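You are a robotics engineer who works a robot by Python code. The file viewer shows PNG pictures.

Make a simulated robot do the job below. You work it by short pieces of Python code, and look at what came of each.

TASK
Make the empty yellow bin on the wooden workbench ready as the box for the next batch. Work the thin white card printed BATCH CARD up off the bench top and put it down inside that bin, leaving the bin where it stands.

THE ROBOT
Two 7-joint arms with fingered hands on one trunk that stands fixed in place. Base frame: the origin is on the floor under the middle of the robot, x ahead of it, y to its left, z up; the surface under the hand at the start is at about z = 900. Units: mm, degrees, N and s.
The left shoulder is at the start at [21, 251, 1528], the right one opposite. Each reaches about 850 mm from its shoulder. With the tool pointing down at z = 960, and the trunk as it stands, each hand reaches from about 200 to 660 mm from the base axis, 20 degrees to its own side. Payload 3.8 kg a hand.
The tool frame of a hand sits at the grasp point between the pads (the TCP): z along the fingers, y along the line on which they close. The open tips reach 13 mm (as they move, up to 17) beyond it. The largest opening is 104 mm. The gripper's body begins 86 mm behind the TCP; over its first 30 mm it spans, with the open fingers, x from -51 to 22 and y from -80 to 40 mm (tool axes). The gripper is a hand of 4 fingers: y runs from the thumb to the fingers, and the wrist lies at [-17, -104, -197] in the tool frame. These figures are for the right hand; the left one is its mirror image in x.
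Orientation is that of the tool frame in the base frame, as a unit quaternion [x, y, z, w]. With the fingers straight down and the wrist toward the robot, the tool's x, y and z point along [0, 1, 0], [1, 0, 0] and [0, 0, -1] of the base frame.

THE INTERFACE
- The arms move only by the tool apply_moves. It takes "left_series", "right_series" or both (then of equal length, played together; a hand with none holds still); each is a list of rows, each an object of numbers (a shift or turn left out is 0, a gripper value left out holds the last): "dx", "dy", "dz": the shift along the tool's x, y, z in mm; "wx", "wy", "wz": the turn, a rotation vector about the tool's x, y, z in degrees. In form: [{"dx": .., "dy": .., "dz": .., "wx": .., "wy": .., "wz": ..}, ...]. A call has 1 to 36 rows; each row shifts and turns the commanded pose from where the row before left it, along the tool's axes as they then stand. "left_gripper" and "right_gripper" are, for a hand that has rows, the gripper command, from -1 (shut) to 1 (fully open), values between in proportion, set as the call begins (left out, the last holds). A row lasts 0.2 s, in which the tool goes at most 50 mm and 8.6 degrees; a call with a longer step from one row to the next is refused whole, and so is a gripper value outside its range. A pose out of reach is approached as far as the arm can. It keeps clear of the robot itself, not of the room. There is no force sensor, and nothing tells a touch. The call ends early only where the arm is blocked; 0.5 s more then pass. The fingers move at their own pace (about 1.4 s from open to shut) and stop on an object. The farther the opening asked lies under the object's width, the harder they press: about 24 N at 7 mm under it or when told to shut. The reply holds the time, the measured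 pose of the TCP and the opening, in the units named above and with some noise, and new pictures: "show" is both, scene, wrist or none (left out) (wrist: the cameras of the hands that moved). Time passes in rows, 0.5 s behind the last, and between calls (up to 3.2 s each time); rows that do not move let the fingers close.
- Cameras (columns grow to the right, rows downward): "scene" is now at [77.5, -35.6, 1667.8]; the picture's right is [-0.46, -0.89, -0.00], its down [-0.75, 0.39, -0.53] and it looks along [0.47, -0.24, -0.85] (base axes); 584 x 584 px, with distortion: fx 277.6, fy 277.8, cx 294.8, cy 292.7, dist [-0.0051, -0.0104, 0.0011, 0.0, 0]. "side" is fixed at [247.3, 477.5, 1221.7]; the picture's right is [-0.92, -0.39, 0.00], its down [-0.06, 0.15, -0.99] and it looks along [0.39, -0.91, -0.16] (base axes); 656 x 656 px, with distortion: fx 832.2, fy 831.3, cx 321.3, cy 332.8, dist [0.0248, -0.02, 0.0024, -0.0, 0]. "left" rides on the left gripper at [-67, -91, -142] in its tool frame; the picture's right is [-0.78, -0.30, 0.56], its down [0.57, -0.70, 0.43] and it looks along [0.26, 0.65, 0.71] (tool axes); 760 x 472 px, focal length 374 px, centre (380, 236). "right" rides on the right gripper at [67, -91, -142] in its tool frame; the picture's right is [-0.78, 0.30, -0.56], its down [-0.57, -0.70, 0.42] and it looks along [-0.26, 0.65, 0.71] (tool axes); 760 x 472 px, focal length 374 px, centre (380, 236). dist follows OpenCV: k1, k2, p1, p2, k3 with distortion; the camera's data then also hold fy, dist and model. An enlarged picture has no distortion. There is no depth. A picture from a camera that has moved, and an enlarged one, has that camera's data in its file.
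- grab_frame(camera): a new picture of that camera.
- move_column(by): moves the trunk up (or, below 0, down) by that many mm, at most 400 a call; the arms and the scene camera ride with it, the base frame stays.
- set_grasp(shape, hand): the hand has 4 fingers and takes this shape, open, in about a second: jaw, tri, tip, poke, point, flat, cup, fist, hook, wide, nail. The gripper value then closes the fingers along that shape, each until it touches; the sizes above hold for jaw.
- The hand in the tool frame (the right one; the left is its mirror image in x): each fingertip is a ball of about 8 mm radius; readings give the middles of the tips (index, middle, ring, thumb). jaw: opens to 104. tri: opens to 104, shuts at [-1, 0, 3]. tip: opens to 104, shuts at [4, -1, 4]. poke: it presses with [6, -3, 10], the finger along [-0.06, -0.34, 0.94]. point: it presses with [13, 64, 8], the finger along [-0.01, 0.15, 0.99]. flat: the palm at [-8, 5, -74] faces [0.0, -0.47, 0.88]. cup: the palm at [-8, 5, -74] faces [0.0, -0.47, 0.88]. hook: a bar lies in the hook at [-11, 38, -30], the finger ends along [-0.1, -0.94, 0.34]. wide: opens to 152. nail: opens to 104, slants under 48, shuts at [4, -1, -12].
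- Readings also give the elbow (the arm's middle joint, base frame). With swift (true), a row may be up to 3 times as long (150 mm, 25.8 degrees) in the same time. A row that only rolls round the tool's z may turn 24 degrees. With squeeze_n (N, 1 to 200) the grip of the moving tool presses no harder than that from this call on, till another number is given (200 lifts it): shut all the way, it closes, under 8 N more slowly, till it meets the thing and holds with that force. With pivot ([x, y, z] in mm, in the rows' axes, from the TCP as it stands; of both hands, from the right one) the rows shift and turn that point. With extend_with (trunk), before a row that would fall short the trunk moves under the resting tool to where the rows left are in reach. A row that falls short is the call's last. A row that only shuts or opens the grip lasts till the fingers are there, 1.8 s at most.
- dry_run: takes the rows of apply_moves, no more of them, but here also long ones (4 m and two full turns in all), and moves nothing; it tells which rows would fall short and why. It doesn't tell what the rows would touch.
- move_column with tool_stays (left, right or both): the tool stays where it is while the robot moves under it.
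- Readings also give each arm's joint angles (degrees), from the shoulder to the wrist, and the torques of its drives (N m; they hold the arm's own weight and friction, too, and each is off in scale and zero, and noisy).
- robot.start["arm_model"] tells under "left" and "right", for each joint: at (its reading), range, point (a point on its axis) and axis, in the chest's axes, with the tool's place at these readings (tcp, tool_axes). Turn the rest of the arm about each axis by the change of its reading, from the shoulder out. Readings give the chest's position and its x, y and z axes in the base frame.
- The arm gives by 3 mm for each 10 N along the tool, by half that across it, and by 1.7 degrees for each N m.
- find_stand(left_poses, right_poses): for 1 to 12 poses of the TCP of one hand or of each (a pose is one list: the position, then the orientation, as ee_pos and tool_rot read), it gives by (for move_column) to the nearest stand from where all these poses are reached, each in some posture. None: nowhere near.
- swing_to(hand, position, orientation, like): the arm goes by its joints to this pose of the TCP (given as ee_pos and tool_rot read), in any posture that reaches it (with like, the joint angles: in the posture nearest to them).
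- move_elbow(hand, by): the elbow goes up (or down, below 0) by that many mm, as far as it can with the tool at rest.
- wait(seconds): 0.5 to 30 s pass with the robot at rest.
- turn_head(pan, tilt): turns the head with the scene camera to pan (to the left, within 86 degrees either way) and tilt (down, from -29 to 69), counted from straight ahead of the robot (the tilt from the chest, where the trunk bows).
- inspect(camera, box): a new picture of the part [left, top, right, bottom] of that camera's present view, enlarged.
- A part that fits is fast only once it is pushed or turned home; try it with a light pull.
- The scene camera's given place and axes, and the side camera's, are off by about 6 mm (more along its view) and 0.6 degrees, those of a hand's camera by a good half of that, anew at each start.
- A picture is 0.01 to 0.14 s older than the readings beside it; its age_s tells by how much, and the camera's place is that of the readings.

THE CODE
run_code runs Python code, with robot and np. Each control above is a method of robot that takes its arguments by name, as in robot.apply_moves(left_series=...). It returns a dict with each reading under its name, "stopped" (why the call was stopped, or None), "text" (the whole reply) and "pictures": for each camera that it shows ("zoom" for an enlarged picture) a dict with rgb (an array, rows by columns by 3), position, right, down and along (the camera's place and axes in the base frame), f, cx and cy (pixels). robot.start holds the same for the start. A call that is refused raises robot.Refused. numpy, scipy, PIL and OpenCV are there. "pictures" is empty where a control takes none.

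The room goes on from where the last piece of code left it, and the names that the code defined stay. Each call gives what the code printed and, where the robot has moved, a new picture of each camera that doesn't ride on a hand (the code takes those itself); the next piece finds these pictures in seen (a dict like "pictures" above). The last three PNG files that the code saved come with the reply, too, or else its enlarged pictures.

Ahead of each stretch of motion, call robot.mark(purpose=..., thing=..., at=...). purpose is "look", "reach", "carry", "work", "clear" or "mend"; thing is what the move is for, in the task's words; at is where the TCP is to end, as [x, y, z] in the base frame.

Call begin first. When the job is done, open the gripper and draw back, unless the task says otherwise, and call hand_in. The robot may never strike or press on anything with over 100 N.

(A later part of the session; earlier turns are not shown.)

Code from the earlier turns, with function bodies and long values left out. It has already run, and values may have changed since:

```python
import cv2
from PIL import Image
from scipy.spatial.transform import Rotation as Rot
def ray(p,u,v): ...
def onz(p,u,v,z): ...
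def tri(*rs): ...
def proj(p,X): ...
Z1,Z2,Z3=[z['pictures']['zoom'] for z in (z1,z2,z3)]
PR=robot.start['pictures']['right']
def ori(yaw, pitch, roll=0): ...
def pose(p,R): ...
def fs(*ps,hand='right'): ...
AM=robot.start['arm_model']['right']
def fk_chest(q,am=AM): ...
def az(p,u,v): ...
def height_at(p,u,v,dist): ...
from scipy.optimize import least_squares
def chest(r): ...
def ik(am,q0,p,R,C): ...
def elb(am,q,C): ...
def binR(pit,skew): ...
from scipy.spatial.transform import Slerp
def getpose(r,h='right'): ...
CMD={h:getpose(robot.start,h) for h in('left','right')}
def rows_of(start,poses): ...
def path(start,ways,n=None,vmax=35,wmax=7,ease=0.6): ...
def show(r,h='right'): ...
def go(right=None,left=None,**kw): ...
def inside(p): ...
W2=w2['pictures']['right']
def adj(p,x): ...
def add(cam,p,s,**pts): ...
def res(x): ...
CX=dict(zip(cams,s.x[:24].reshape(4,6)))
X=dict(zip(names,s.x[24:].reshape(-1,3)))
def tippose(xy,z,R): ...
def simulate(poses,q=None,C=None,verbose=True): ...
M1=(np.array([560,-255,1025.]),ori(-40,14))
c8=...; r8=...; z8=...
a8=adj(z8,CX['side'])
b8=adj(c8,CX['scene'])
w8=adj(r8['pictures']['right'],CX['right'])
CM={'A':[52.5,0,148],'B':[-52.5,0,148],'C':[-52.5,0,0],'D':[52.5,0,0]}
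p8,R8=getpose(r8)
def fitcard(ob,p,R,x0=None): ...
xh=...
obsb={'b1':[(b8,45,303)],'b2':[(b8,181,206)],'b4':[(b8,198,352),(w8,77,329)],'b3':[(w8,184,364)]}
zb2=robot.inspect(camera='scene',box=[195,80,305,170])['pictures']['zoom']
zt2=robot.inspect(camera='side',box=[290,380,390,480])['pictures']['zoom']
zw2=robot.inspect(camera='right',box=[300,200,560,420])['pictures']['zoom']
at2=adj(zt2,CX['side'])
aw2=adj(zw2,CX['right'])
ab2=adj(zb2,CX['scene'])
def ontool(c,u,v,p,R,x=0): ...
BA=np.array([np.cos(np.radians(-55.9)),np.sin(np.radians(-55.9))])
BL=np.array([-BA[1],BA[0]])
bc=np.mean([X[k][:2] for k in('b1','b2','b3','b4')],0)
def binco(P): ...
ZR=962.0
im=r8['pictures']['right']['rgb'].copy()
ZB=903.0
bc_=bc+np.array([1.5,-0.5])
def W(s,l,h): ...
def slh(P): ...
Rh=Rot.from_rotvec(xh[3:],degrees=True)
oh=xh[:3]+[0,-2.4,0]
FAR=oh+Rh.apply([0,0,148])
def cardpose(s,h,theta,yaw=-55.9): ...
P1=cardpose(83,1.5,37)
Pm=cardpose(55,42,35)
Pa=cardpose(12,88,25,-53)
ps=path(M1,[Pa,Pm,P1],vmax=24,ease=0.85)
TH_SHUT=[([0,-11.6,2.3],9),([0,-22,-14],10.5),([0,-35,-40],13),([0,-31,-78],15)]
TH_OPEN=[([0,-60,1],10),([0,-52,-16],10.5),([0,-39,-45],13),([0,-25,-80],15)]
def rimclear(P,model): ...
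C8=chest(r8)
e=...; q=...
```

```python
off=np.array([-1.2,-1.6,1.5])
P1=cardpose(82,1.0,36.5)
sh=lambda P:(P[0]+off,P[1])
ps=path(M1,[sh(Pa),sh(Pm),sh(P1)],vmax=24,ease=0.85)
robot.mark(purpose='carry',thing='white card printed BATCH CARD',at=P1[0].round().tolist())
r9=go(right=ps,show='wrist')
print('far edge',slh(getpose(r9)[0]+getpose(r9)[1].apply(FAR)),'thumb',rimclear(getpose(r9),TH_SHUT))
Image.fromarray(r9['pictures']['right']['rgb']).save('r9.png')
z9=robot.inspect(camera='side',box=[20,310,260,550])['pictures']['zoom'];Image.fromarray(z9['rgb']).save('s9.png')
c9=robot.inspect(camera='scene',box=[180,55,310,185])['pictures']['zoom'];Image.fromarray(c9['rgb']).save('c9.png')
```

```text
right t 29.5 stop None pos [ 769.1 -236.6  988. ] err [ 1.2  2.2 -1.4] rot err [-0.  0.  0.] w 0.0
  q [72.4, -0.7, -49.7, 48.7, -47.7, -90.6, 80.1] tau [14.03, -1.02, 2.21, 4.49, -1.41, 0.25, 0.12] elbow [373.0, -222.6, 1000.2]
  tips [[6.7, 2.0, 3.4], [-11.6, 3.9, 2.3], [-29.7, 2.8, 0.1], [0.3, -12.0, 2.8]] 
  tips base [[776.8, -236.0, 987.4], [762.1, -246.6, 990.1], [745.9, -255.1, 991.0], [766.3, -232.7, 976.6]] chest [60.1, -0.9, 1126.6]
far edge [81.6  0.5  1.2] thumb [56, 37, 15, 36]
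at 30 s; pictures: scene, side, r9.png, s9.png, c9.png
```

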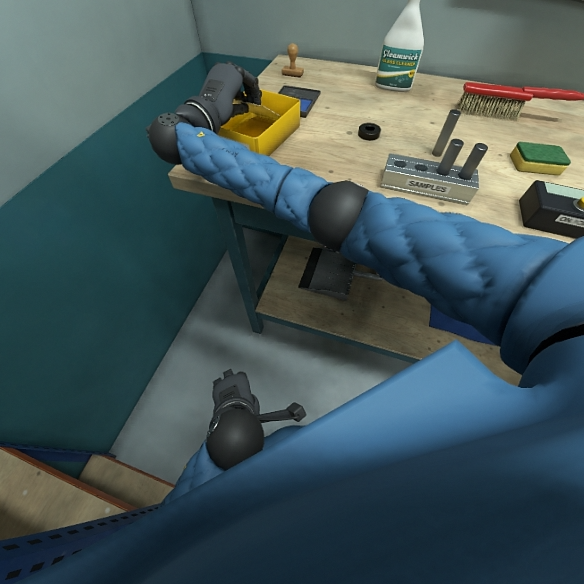

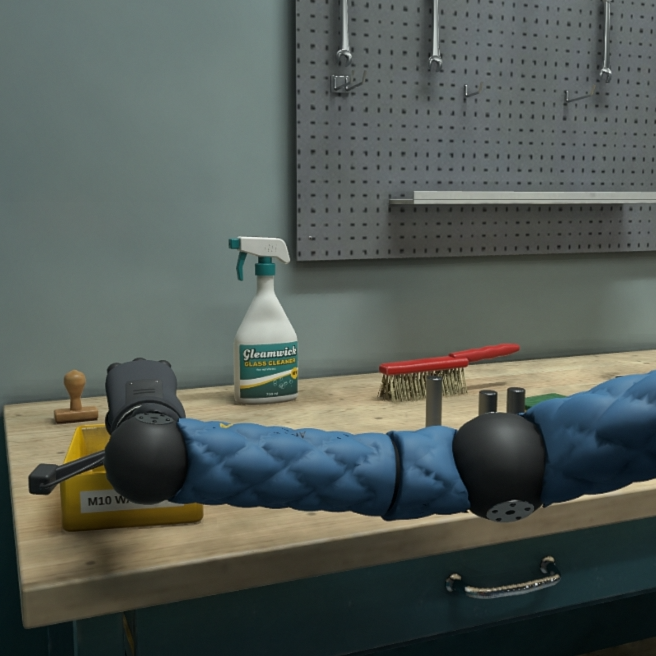

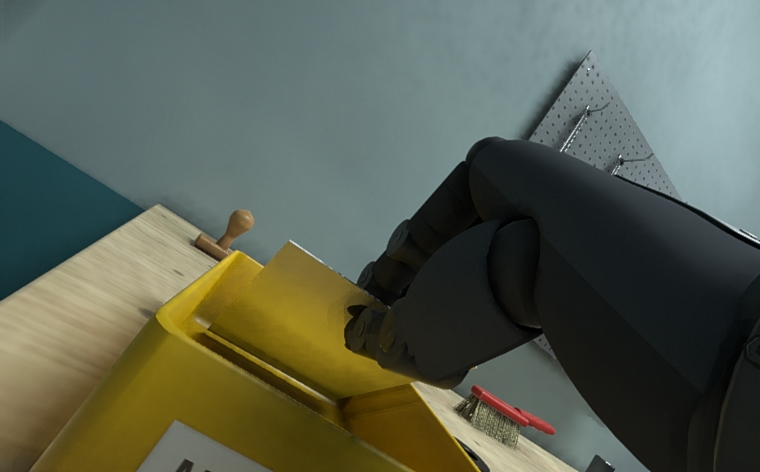

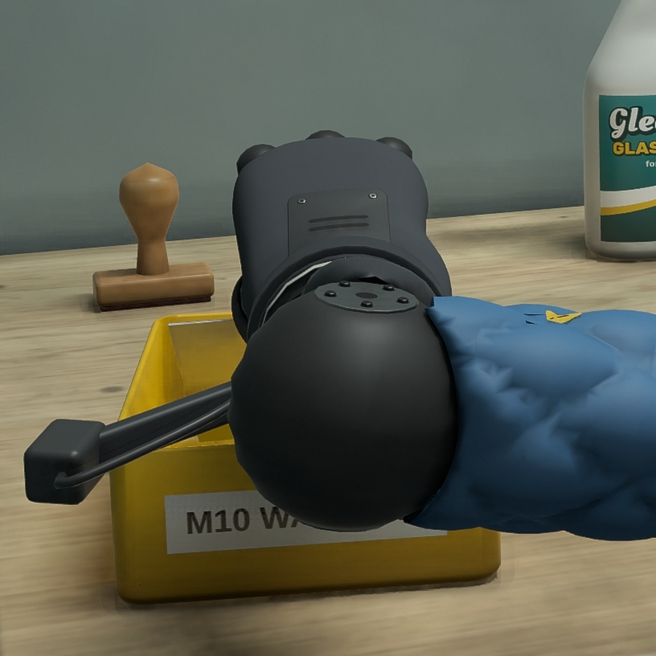

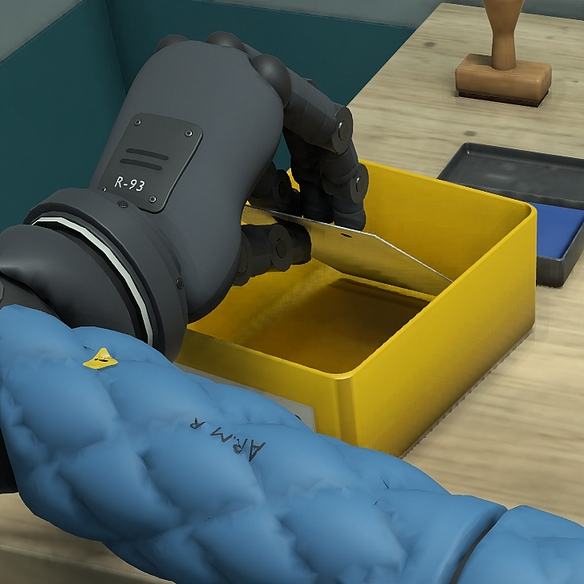

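```python
zw9=robot.inspect(camera='right',box=[120,220,480,470])['pictures']['zoom']
a9=adj(z9,CX['side']);b9=adj(c9,CX['scene']);w9=adj(r9['pictures']['right'],CX['right']);aw9=adj(zw9,CX['right'])
p9,R9=getpose(r9)
im=zw9['rgb'].copy()
def draw(im,c,pts,col,closed=True):cv2.polylines(im,[np.array([proj(c,P) for P in pts]).round().astype(np.int32)],closed,col,1)
def rim(h,a=94.5,b=69.5):return [W(s,l,h) for s,l in[(-a,b),(a,b),(a,-b),(-a,-b)]]
draw(im,aw9,rim(59),(255,0,0));draw(im,aw9,rim(2.8,92,67),(0,0,255))
Image.fromarray(zw9['rgb']).save('w9raw.png');Image.fromarray(im).save('w9.png')
im=c9['rgb'].copy();draw(im,b9,rim(59),(255,0,0));draw(im,b9,rim(2.8,92,67),(0,0,255))
draw(im,b9,[p9+R9.apply(xh[:3]+Rh.apply(CM[k])) for k in 'ABCD'],(0,255,0));Image.fromarray(im).save('c9o.png')
```

```text
at 30 s; pictures: w9raw.png, w9.png, c9o.png
```

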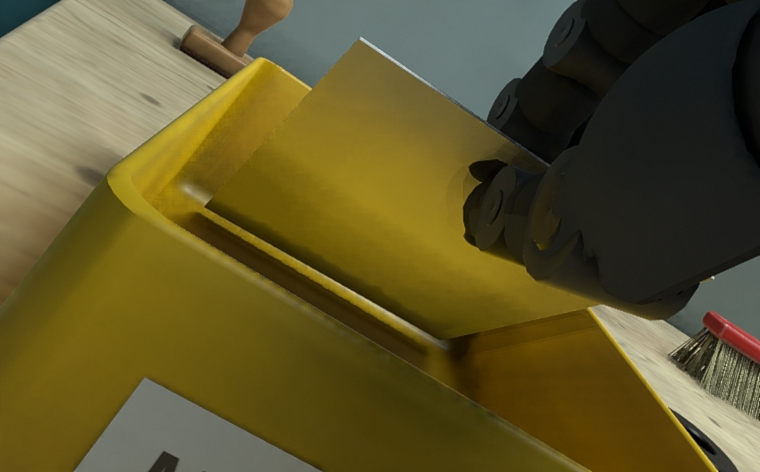

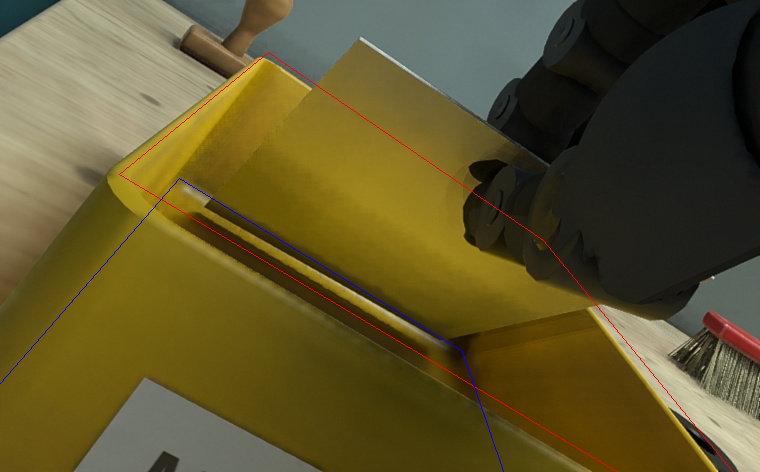

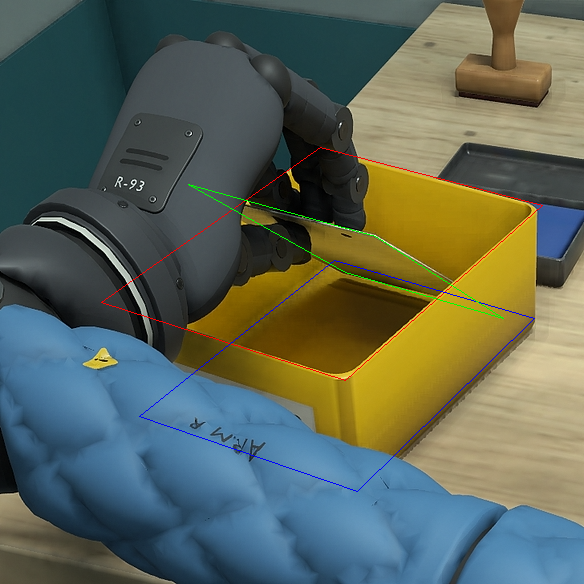

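```python
CMD['right']=ps[-1]
R1=CMD['right'][1]
R2=ori(-55.9,61)*Rh.inv()
piv=np.array([0,-39,-45.])
j1=CMD['right'][0]+R1.apply(piv)
P2=(W(-72,0,26)-R2.apply([0,-60,1])+off,R2)
j2=P2[0]+R2.apply(piv)
print(slh(j1-off),slh(j2-off))
S=Slerp([0,1],Rot.concatenate([R1,R2]))
u=np.arange(1,10)/9;ue=0.3*u+0.7*(3*u*u-2*u**3)
rel=[]
for k,kk in zip(u,ue):
    Rk=S(kk);j=j1+(j2-j1)*min(1,kk+0.3*np.sin(np.pi*k)*(1-k));rel.append((j-Rk.apply(piv),Rk))
q=np.array(r9['right_joint angles']);C9=chest(r9)
for P in rel:
    Q=(P[0]-off,P[1]);q,e=ik(AM,q,*P,C9)
    print(P[0],rimclear(Q,TH_SHUT),rimclear(Q,TH_OPEN),'tip shut',slh(Q[0]+Q[1].apply([0,-11.6,2.3])).round(),'open',slh(Q[0]+Q[1].apply([0,-60,1])).round(),q.round(),round(e,1))
print(robot.dry_run(right_series=rows_of(CMD['right'],rel))['text'])
```

```text
[-83.2   0.2  79.7] [-76.5   0.7  76.4]
[ 768.6 -239.7  987.4] [57, 38, 15, 35] [24, 14, 12, 41] tip shut [-28.   1.  72.] open [-58.  -0.  35.] [ 72.  -0. -49.  49. -47. -90.  80.] 0.0
[ 769.3 -240.6  984.4] [57, 38, 15, 35] [23, 14, 12, 41] tip shut [-27.   1.  70.] open [-59.  -0.  33.] [ 73.  -0. -48.  49. -45. -90.  79.] 0.0
[ 769.9 -241.3  980.7] [57, 38, 15, 36] [21, 14, 12, 41] tip shut [-27.   1.  66.] open [-61.  -0.  32.] [ 73.  -1. -46.  49. -43. -90.  78.] 0.0
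[ 770.4 -241.9  976.6] [57, 37, 15, 36] [19, 13, 12, 42] tip shut [-27.   1.  62.] open [-63.  -0.  30.] [ 73.  -1. -44.  49. -41. -90.  76.] 0.0
[ 770.6 -242.1  972.4] [56, 37, 15, 37] [17, 12, 12, 42] tip shut [-27.   1.  59.] open [-65.  -0.  29.] [ 74.  -1. -42.  49. -38. -90.  75.] 0.0
[ 770.6 -242.   968.5] [55, 36, 15, 37] [15, 11, 12, 43] tip shut [-28.   1.  55.] open [-67.  -0.  28.] [ 74.  -1. -40.  48. -36. -90.  74.] 0.0
[ 770.5 -241.8  965.1] [55, 36, 15, 38] [13, 9, 12, 43] tip shut [-28.   2.  52.] open [-69.  -0.  27.] [ 75.  -2. -39.  48. -34. -90.  73.] 0.0
[ 770.4 -241.6  962.5] [54, 35, 15, 38] [11, 9, 13, 43] tip shut [-29.   2.  50.] open [-71.  -0.  26.] [ 75.  -2. -37.  47. -32. -90.  72.] 0.0
[ 770.3 -241.4  961. ] [54, 35, 15, 38] [10, 8, 13, 44] tip shut [-29.   2.  49.] open [-72.  -0.  26.] [ 76.  -2. -36.  47. -32. -90.  71.] 0.0
every row is in reach
right fingertips at the last pose, as now bent (base frame): [[779.0, -238.0, 958.0], [764.0, -249.0, 961.0], [748.0, -259.0, 962.0], [765.0, -232.0, 952.0]]
at 30 s; pictures: scene, side
```

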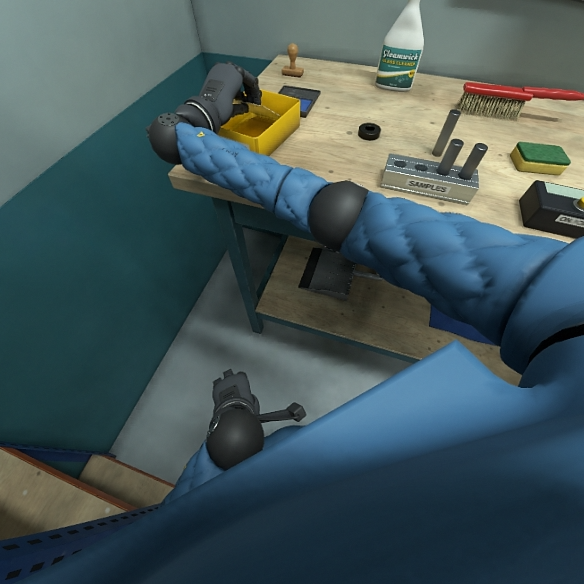

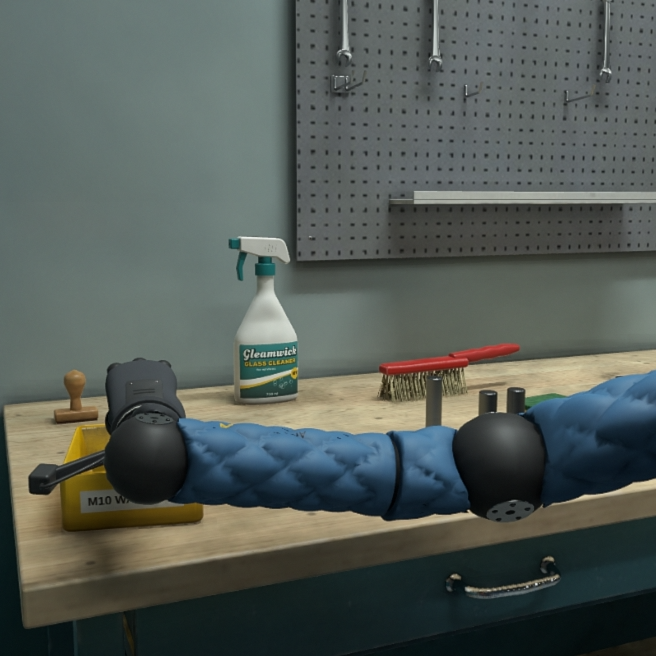

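```python
robot.mark(purpose='carry',thing='white card printed BATCH CARD',at=P2[0].round().tolist())
r10=go(right=rel,right_gripper=1,show='wrist')
print('thumb',rimclear(getpose(r10),TH_OPEN))
Image.fromarray(r10['pictures']['right']['rgb']).save('r10.png')
z10=robot.inspect(camera='side',box=[20,310,260,550])['pictures']['zoom'];Image.fromarray(z10['rgb']).save('s10.png')
c10=robot.inspect(camera='scene',box=[180,55,310,185])['pictures']['zoom'];Image.fromarray(c10['rgb']).save('c10.png')
```

```text
right t 31.6 stop None pos [ 770.8 -239.   959.6] err [ 0.5  2.4 -1.4] rot err [-0.1  0.   0.2] w 103.6
  q [76.3, -1.4, -38.9, 47.0, -29.4, -91.1, 72.5] tau [14.64, -0.78, 1.77, 5.05, -1.21, 0.41, 0.07] elbow [383.8, -227.9, 1024.2]
  tips [[12.5, 58.7, 3.4], [-10.9, 59.2, 3.3], [-34.9, 60.1, 0.3], [0.4, -60.3, 0.9]] 
  tips base [[811.9, -274.4, 985.5], [793.1, -288.3, 986.2], [773.2, -301.6, 989.6], [740.5, -196.8, 929.0]] chest [60.2, -0.3, 1125.8]
thumb [9, 7, 12, 43]
at 32 s; pictures: scene, side, r10.png, s10.png, c10.png
```

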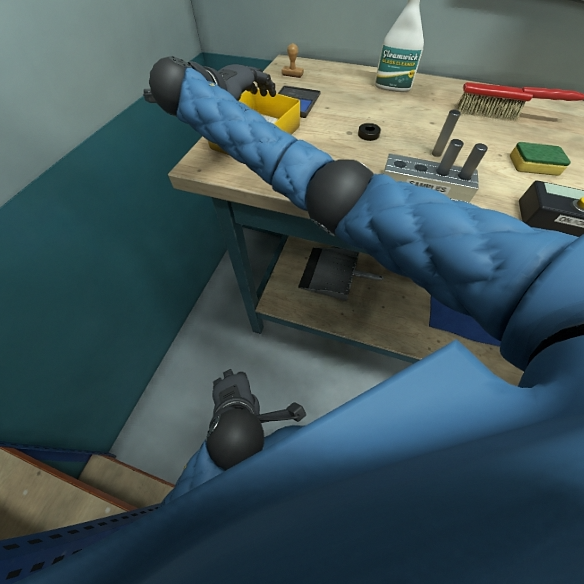

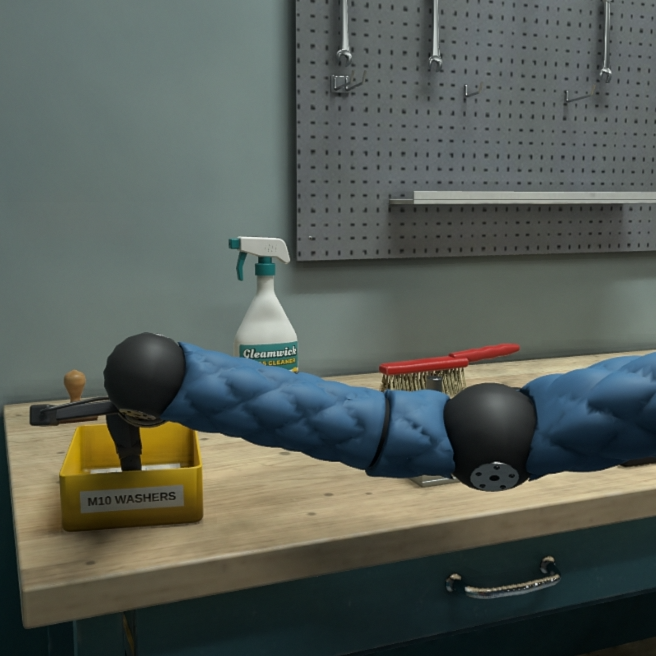

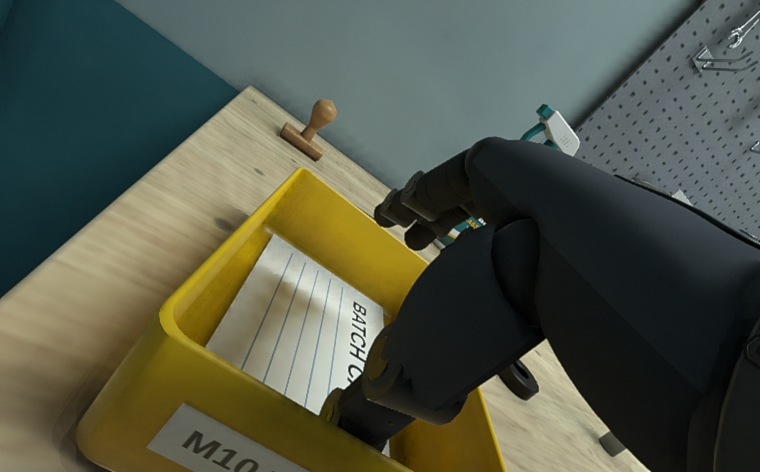

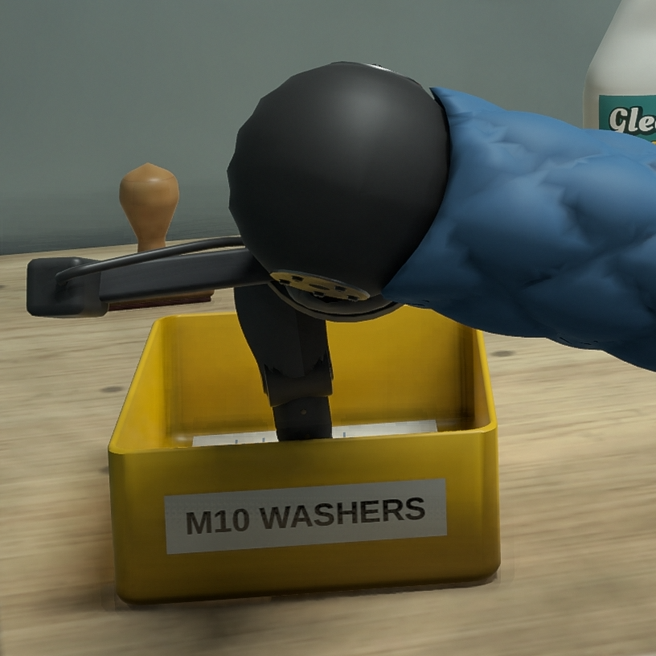

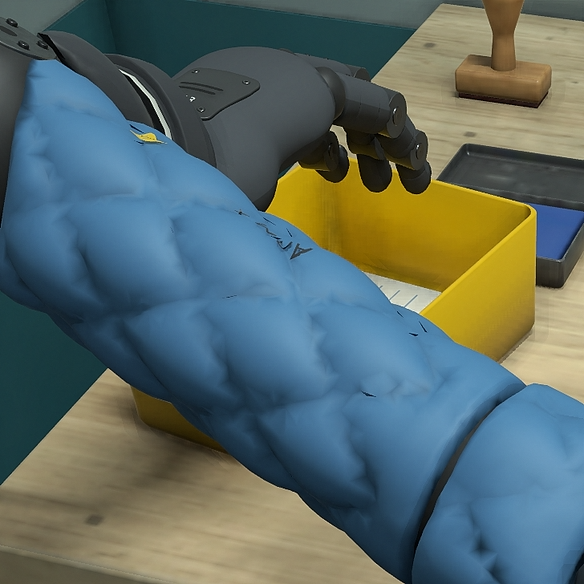

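```python
zw10=robot.inspect(camera='right',box=[150,200,470,472])['pictures']['zoom'];aw10=adj(zw10,CX['right'])
w10=adj(r10['pictures']['right'],CX['right'])
for h in (903,):
    for uv in [(273,234),(205,347),(383,308),(389,450),(293,253),(242,368)]:print(uv,slh(onz(w10,*uv,h)))
```

```text
(273, 234) [94.9 55.6  0. ]
(205, 347) [-34.3  51.1   0. ]
(383, 308) [100.3 -54.7   0. ]
(389, 450) [-31.3 -58.3   0. ]
(293, 253) [88.3 35.2  0. ]
(242, 368) [-33.9  31.7   0. ]
at 32 s; pictures: 219_zoom.png
```

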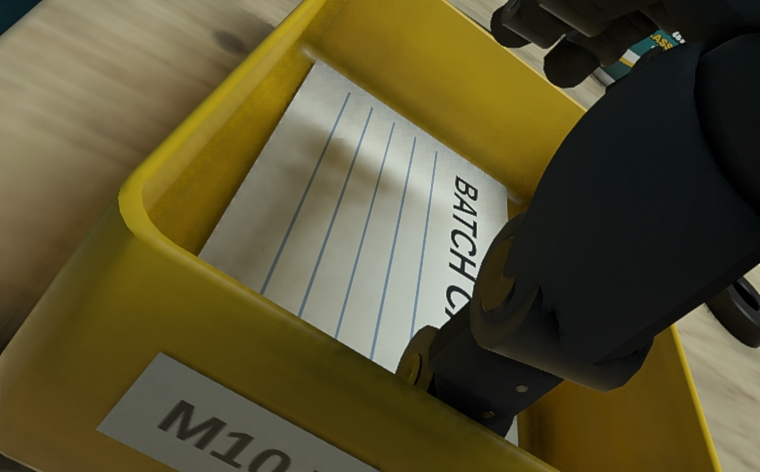

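```python
st=CMD['right']
End=(np.array([600,-295,1080.]),ori(-38,46))
upp=(st[0]+np.r_[4*BA,58],st[1])
out=path(st,[upp,End],vmax=30,ease=0.7)
q=np.array(r10['right_joint angles']);C10=chest(r10)
ok=True
for P in out:
    Q=(P[0]-off,P[1]);q,e=ik(AM,q,*P,C10);c=rimclear(Q,TH_OPEN);ok&=min(c)>=6 and e<1
    print(P[0],c,q.round(),round(e,1),elb(AM,q,C10).round(),round(inside(elb(AM,q,C10))))
d=robot.dry_run(right_series=rows_of(st,out))['text'];print(d)
if ok and d.startswith('every row'):
    robot.mark(purpose='clear',thing='white card printed BATCH CARD',at=End[0].tolist())
    r11=go(right=out,show='wrist')
    Image.fromarray(r11['pictures']['right']['rgb']).save('r11.png')
    z11=robot.inspect(camera='side',box=[0,380,260,640])['pictures']['zoom'];Image.fromarray(z11['rgb']).save('s11.png')
    c11=robot.inspect(camera='scene',box=[180,55,310,185])['pictures']['zoom'];Image.fromarray(c11['rgb']).save('c11.png')
```

```text
[ 771.3 -241.6  972.2] [11, 9, 23, 55] [ 77.  -1. -38.  47. -29. -91.  71.] 0.0 [ 386. -225. 1029.] -110
[ 772.2 -242.3  990.3] [12, 17, 40, 73] [ 79.  -1. -38.  47. -28. -92.  70.] 0.0 [ 389. -224. 1038.] -108
[ 772.6 -243.7 1010.5] [20, 33, 59, 93] [ 81.  -1. -38.  47. -28. -93.  68.] 0.0 [ 392. -225. 1049.] -106
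[ 771.8 -245.9 1025.1] [32, 47, 73, 107] [ 81.  -0. -38.  50. -28. -93.  66.] 0.0 [ 392. -231. 1049.] -101
[ 764.5 -249.5 1038.4] [41, 57, 84, 117] [ 79.   3. -38.  58. -28. -95.  63.] 0.0 [ 389. -247. 1037.] -92
[ 749.1 -254.7 1050.9] [50, 66, 93, 127] [ 76.   7. -39.  69. -28. -97.  60.] 0.0 [ 384. -267. 1021.] -81
[ 726.4 -261.4 1061.7] [56, 73, 101, 135] [  73.   11.  -39.   80.  -27. -100.   57.] 0.0 [ 376. -290. 1005.] -70
[ 698.5 -269.1 1070. ] [62, 80, 108, 143] [  69.   15.  -39.   91.  -27. -102.   54.] 0.0 [ 365. -314.  990.] -61
[ 668.3 -277.2 1075.6] [77, 93, 120, 154] [  66.   19.  -38.  102.  -26. -105.   52.] 0.0 [ 352. -336.  977.] -54
[ 639.4 -284.8 1078.6] [96, 111, 136, 168] [  63.   23.  -38.  111.  -26. -107.   50.] 0.0 [ 339. -356.  967.] -49
[ 615.4 -291.  1079.8] [115, 128, 151, 182] [  61.   26.  -37.  118.  -25. -108.   49.] 0.0 [ 328. -372.  959.] -46
[ 600. -295. 1080.] [128, 140, 162, 191] [  59.   27.  -37.  122.  -25. -109.   48.] 0.0 [ 320. -381.  955.] -45
every row is in reach
right fingertips at the last pose, as now bent (base frame): [[642.0, -310.0, 1117.0], [629.0, -329.0, 1117.0], [613.0, -347.0, 1121.0], [567.0, -267.0, 1037.0]]
right t 34.6 stop None pos [ 597.4 -294.4 1080.1] err [-2.6  0.6  0.1] rot err [-0.2  0.3 -0.1] w 103.6
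  q [59.7, 27.7, -37.5, 122.5, -24.6, -110.2, 48.5] tau [10.3, 0.48, 3.66, 2.27, -1.04, 0.72, 0.08] elbow [318.7, -383.4, 958.8]
  tips [[12.5, 58.7, 3.4], [-10.4, 60.6, 4.3], [-34.9, 60.1, 0.3], [0.4, -60.3, 0.9]] 
  tips base [[640.2, -311.8, 1118.6], [627.7, -331.1, 1119.2], [610.3, -348.6, 1121.7], [564.0, -267.9, 1037.4]] chest [60.0, -0.6, 1125.8]
at 35 s; pictures: scene, side, r11.png, s11.png, c11.png
```

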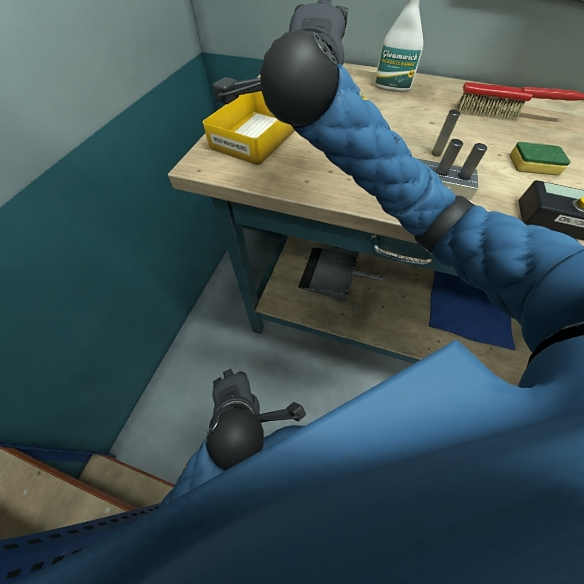

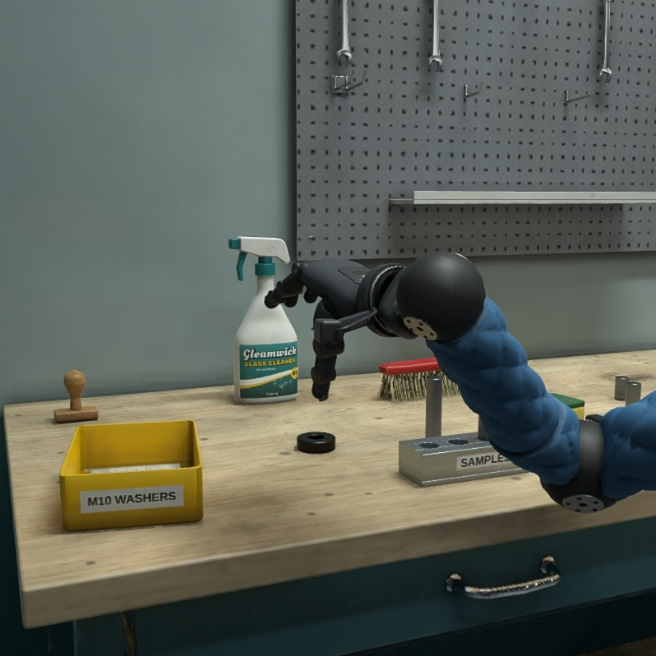

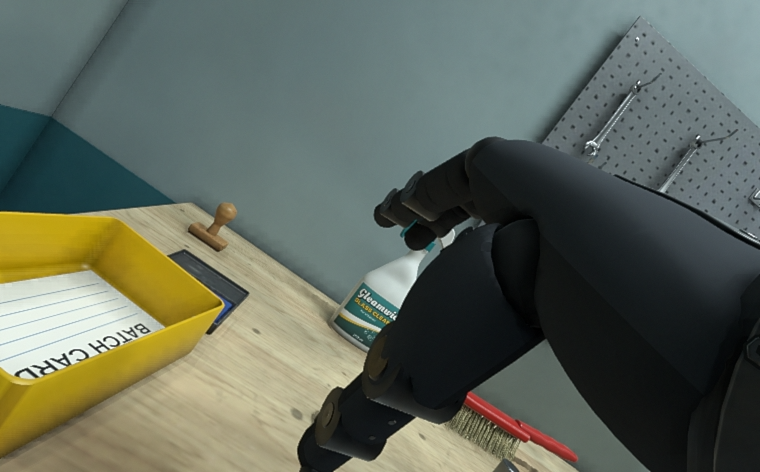

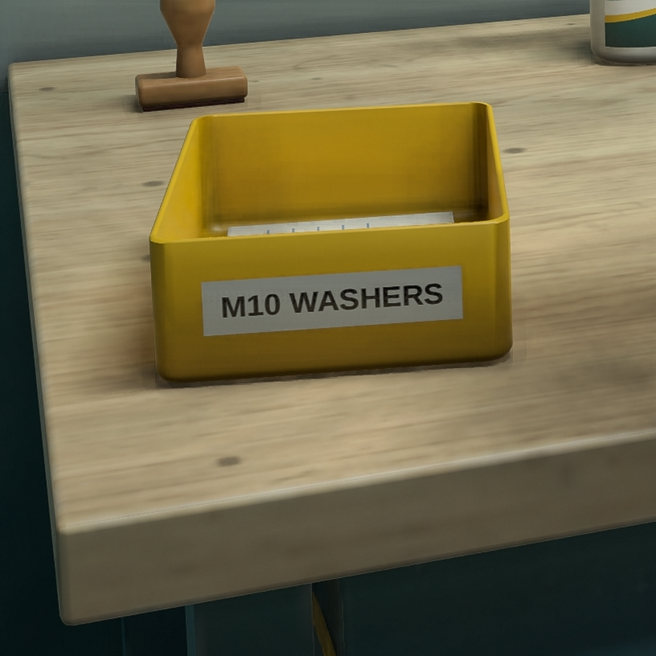

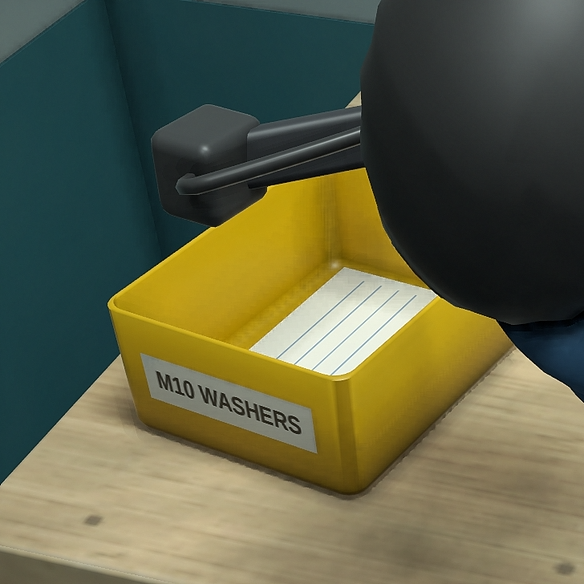

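Request:
hand_in()

```text
Handed in.
```

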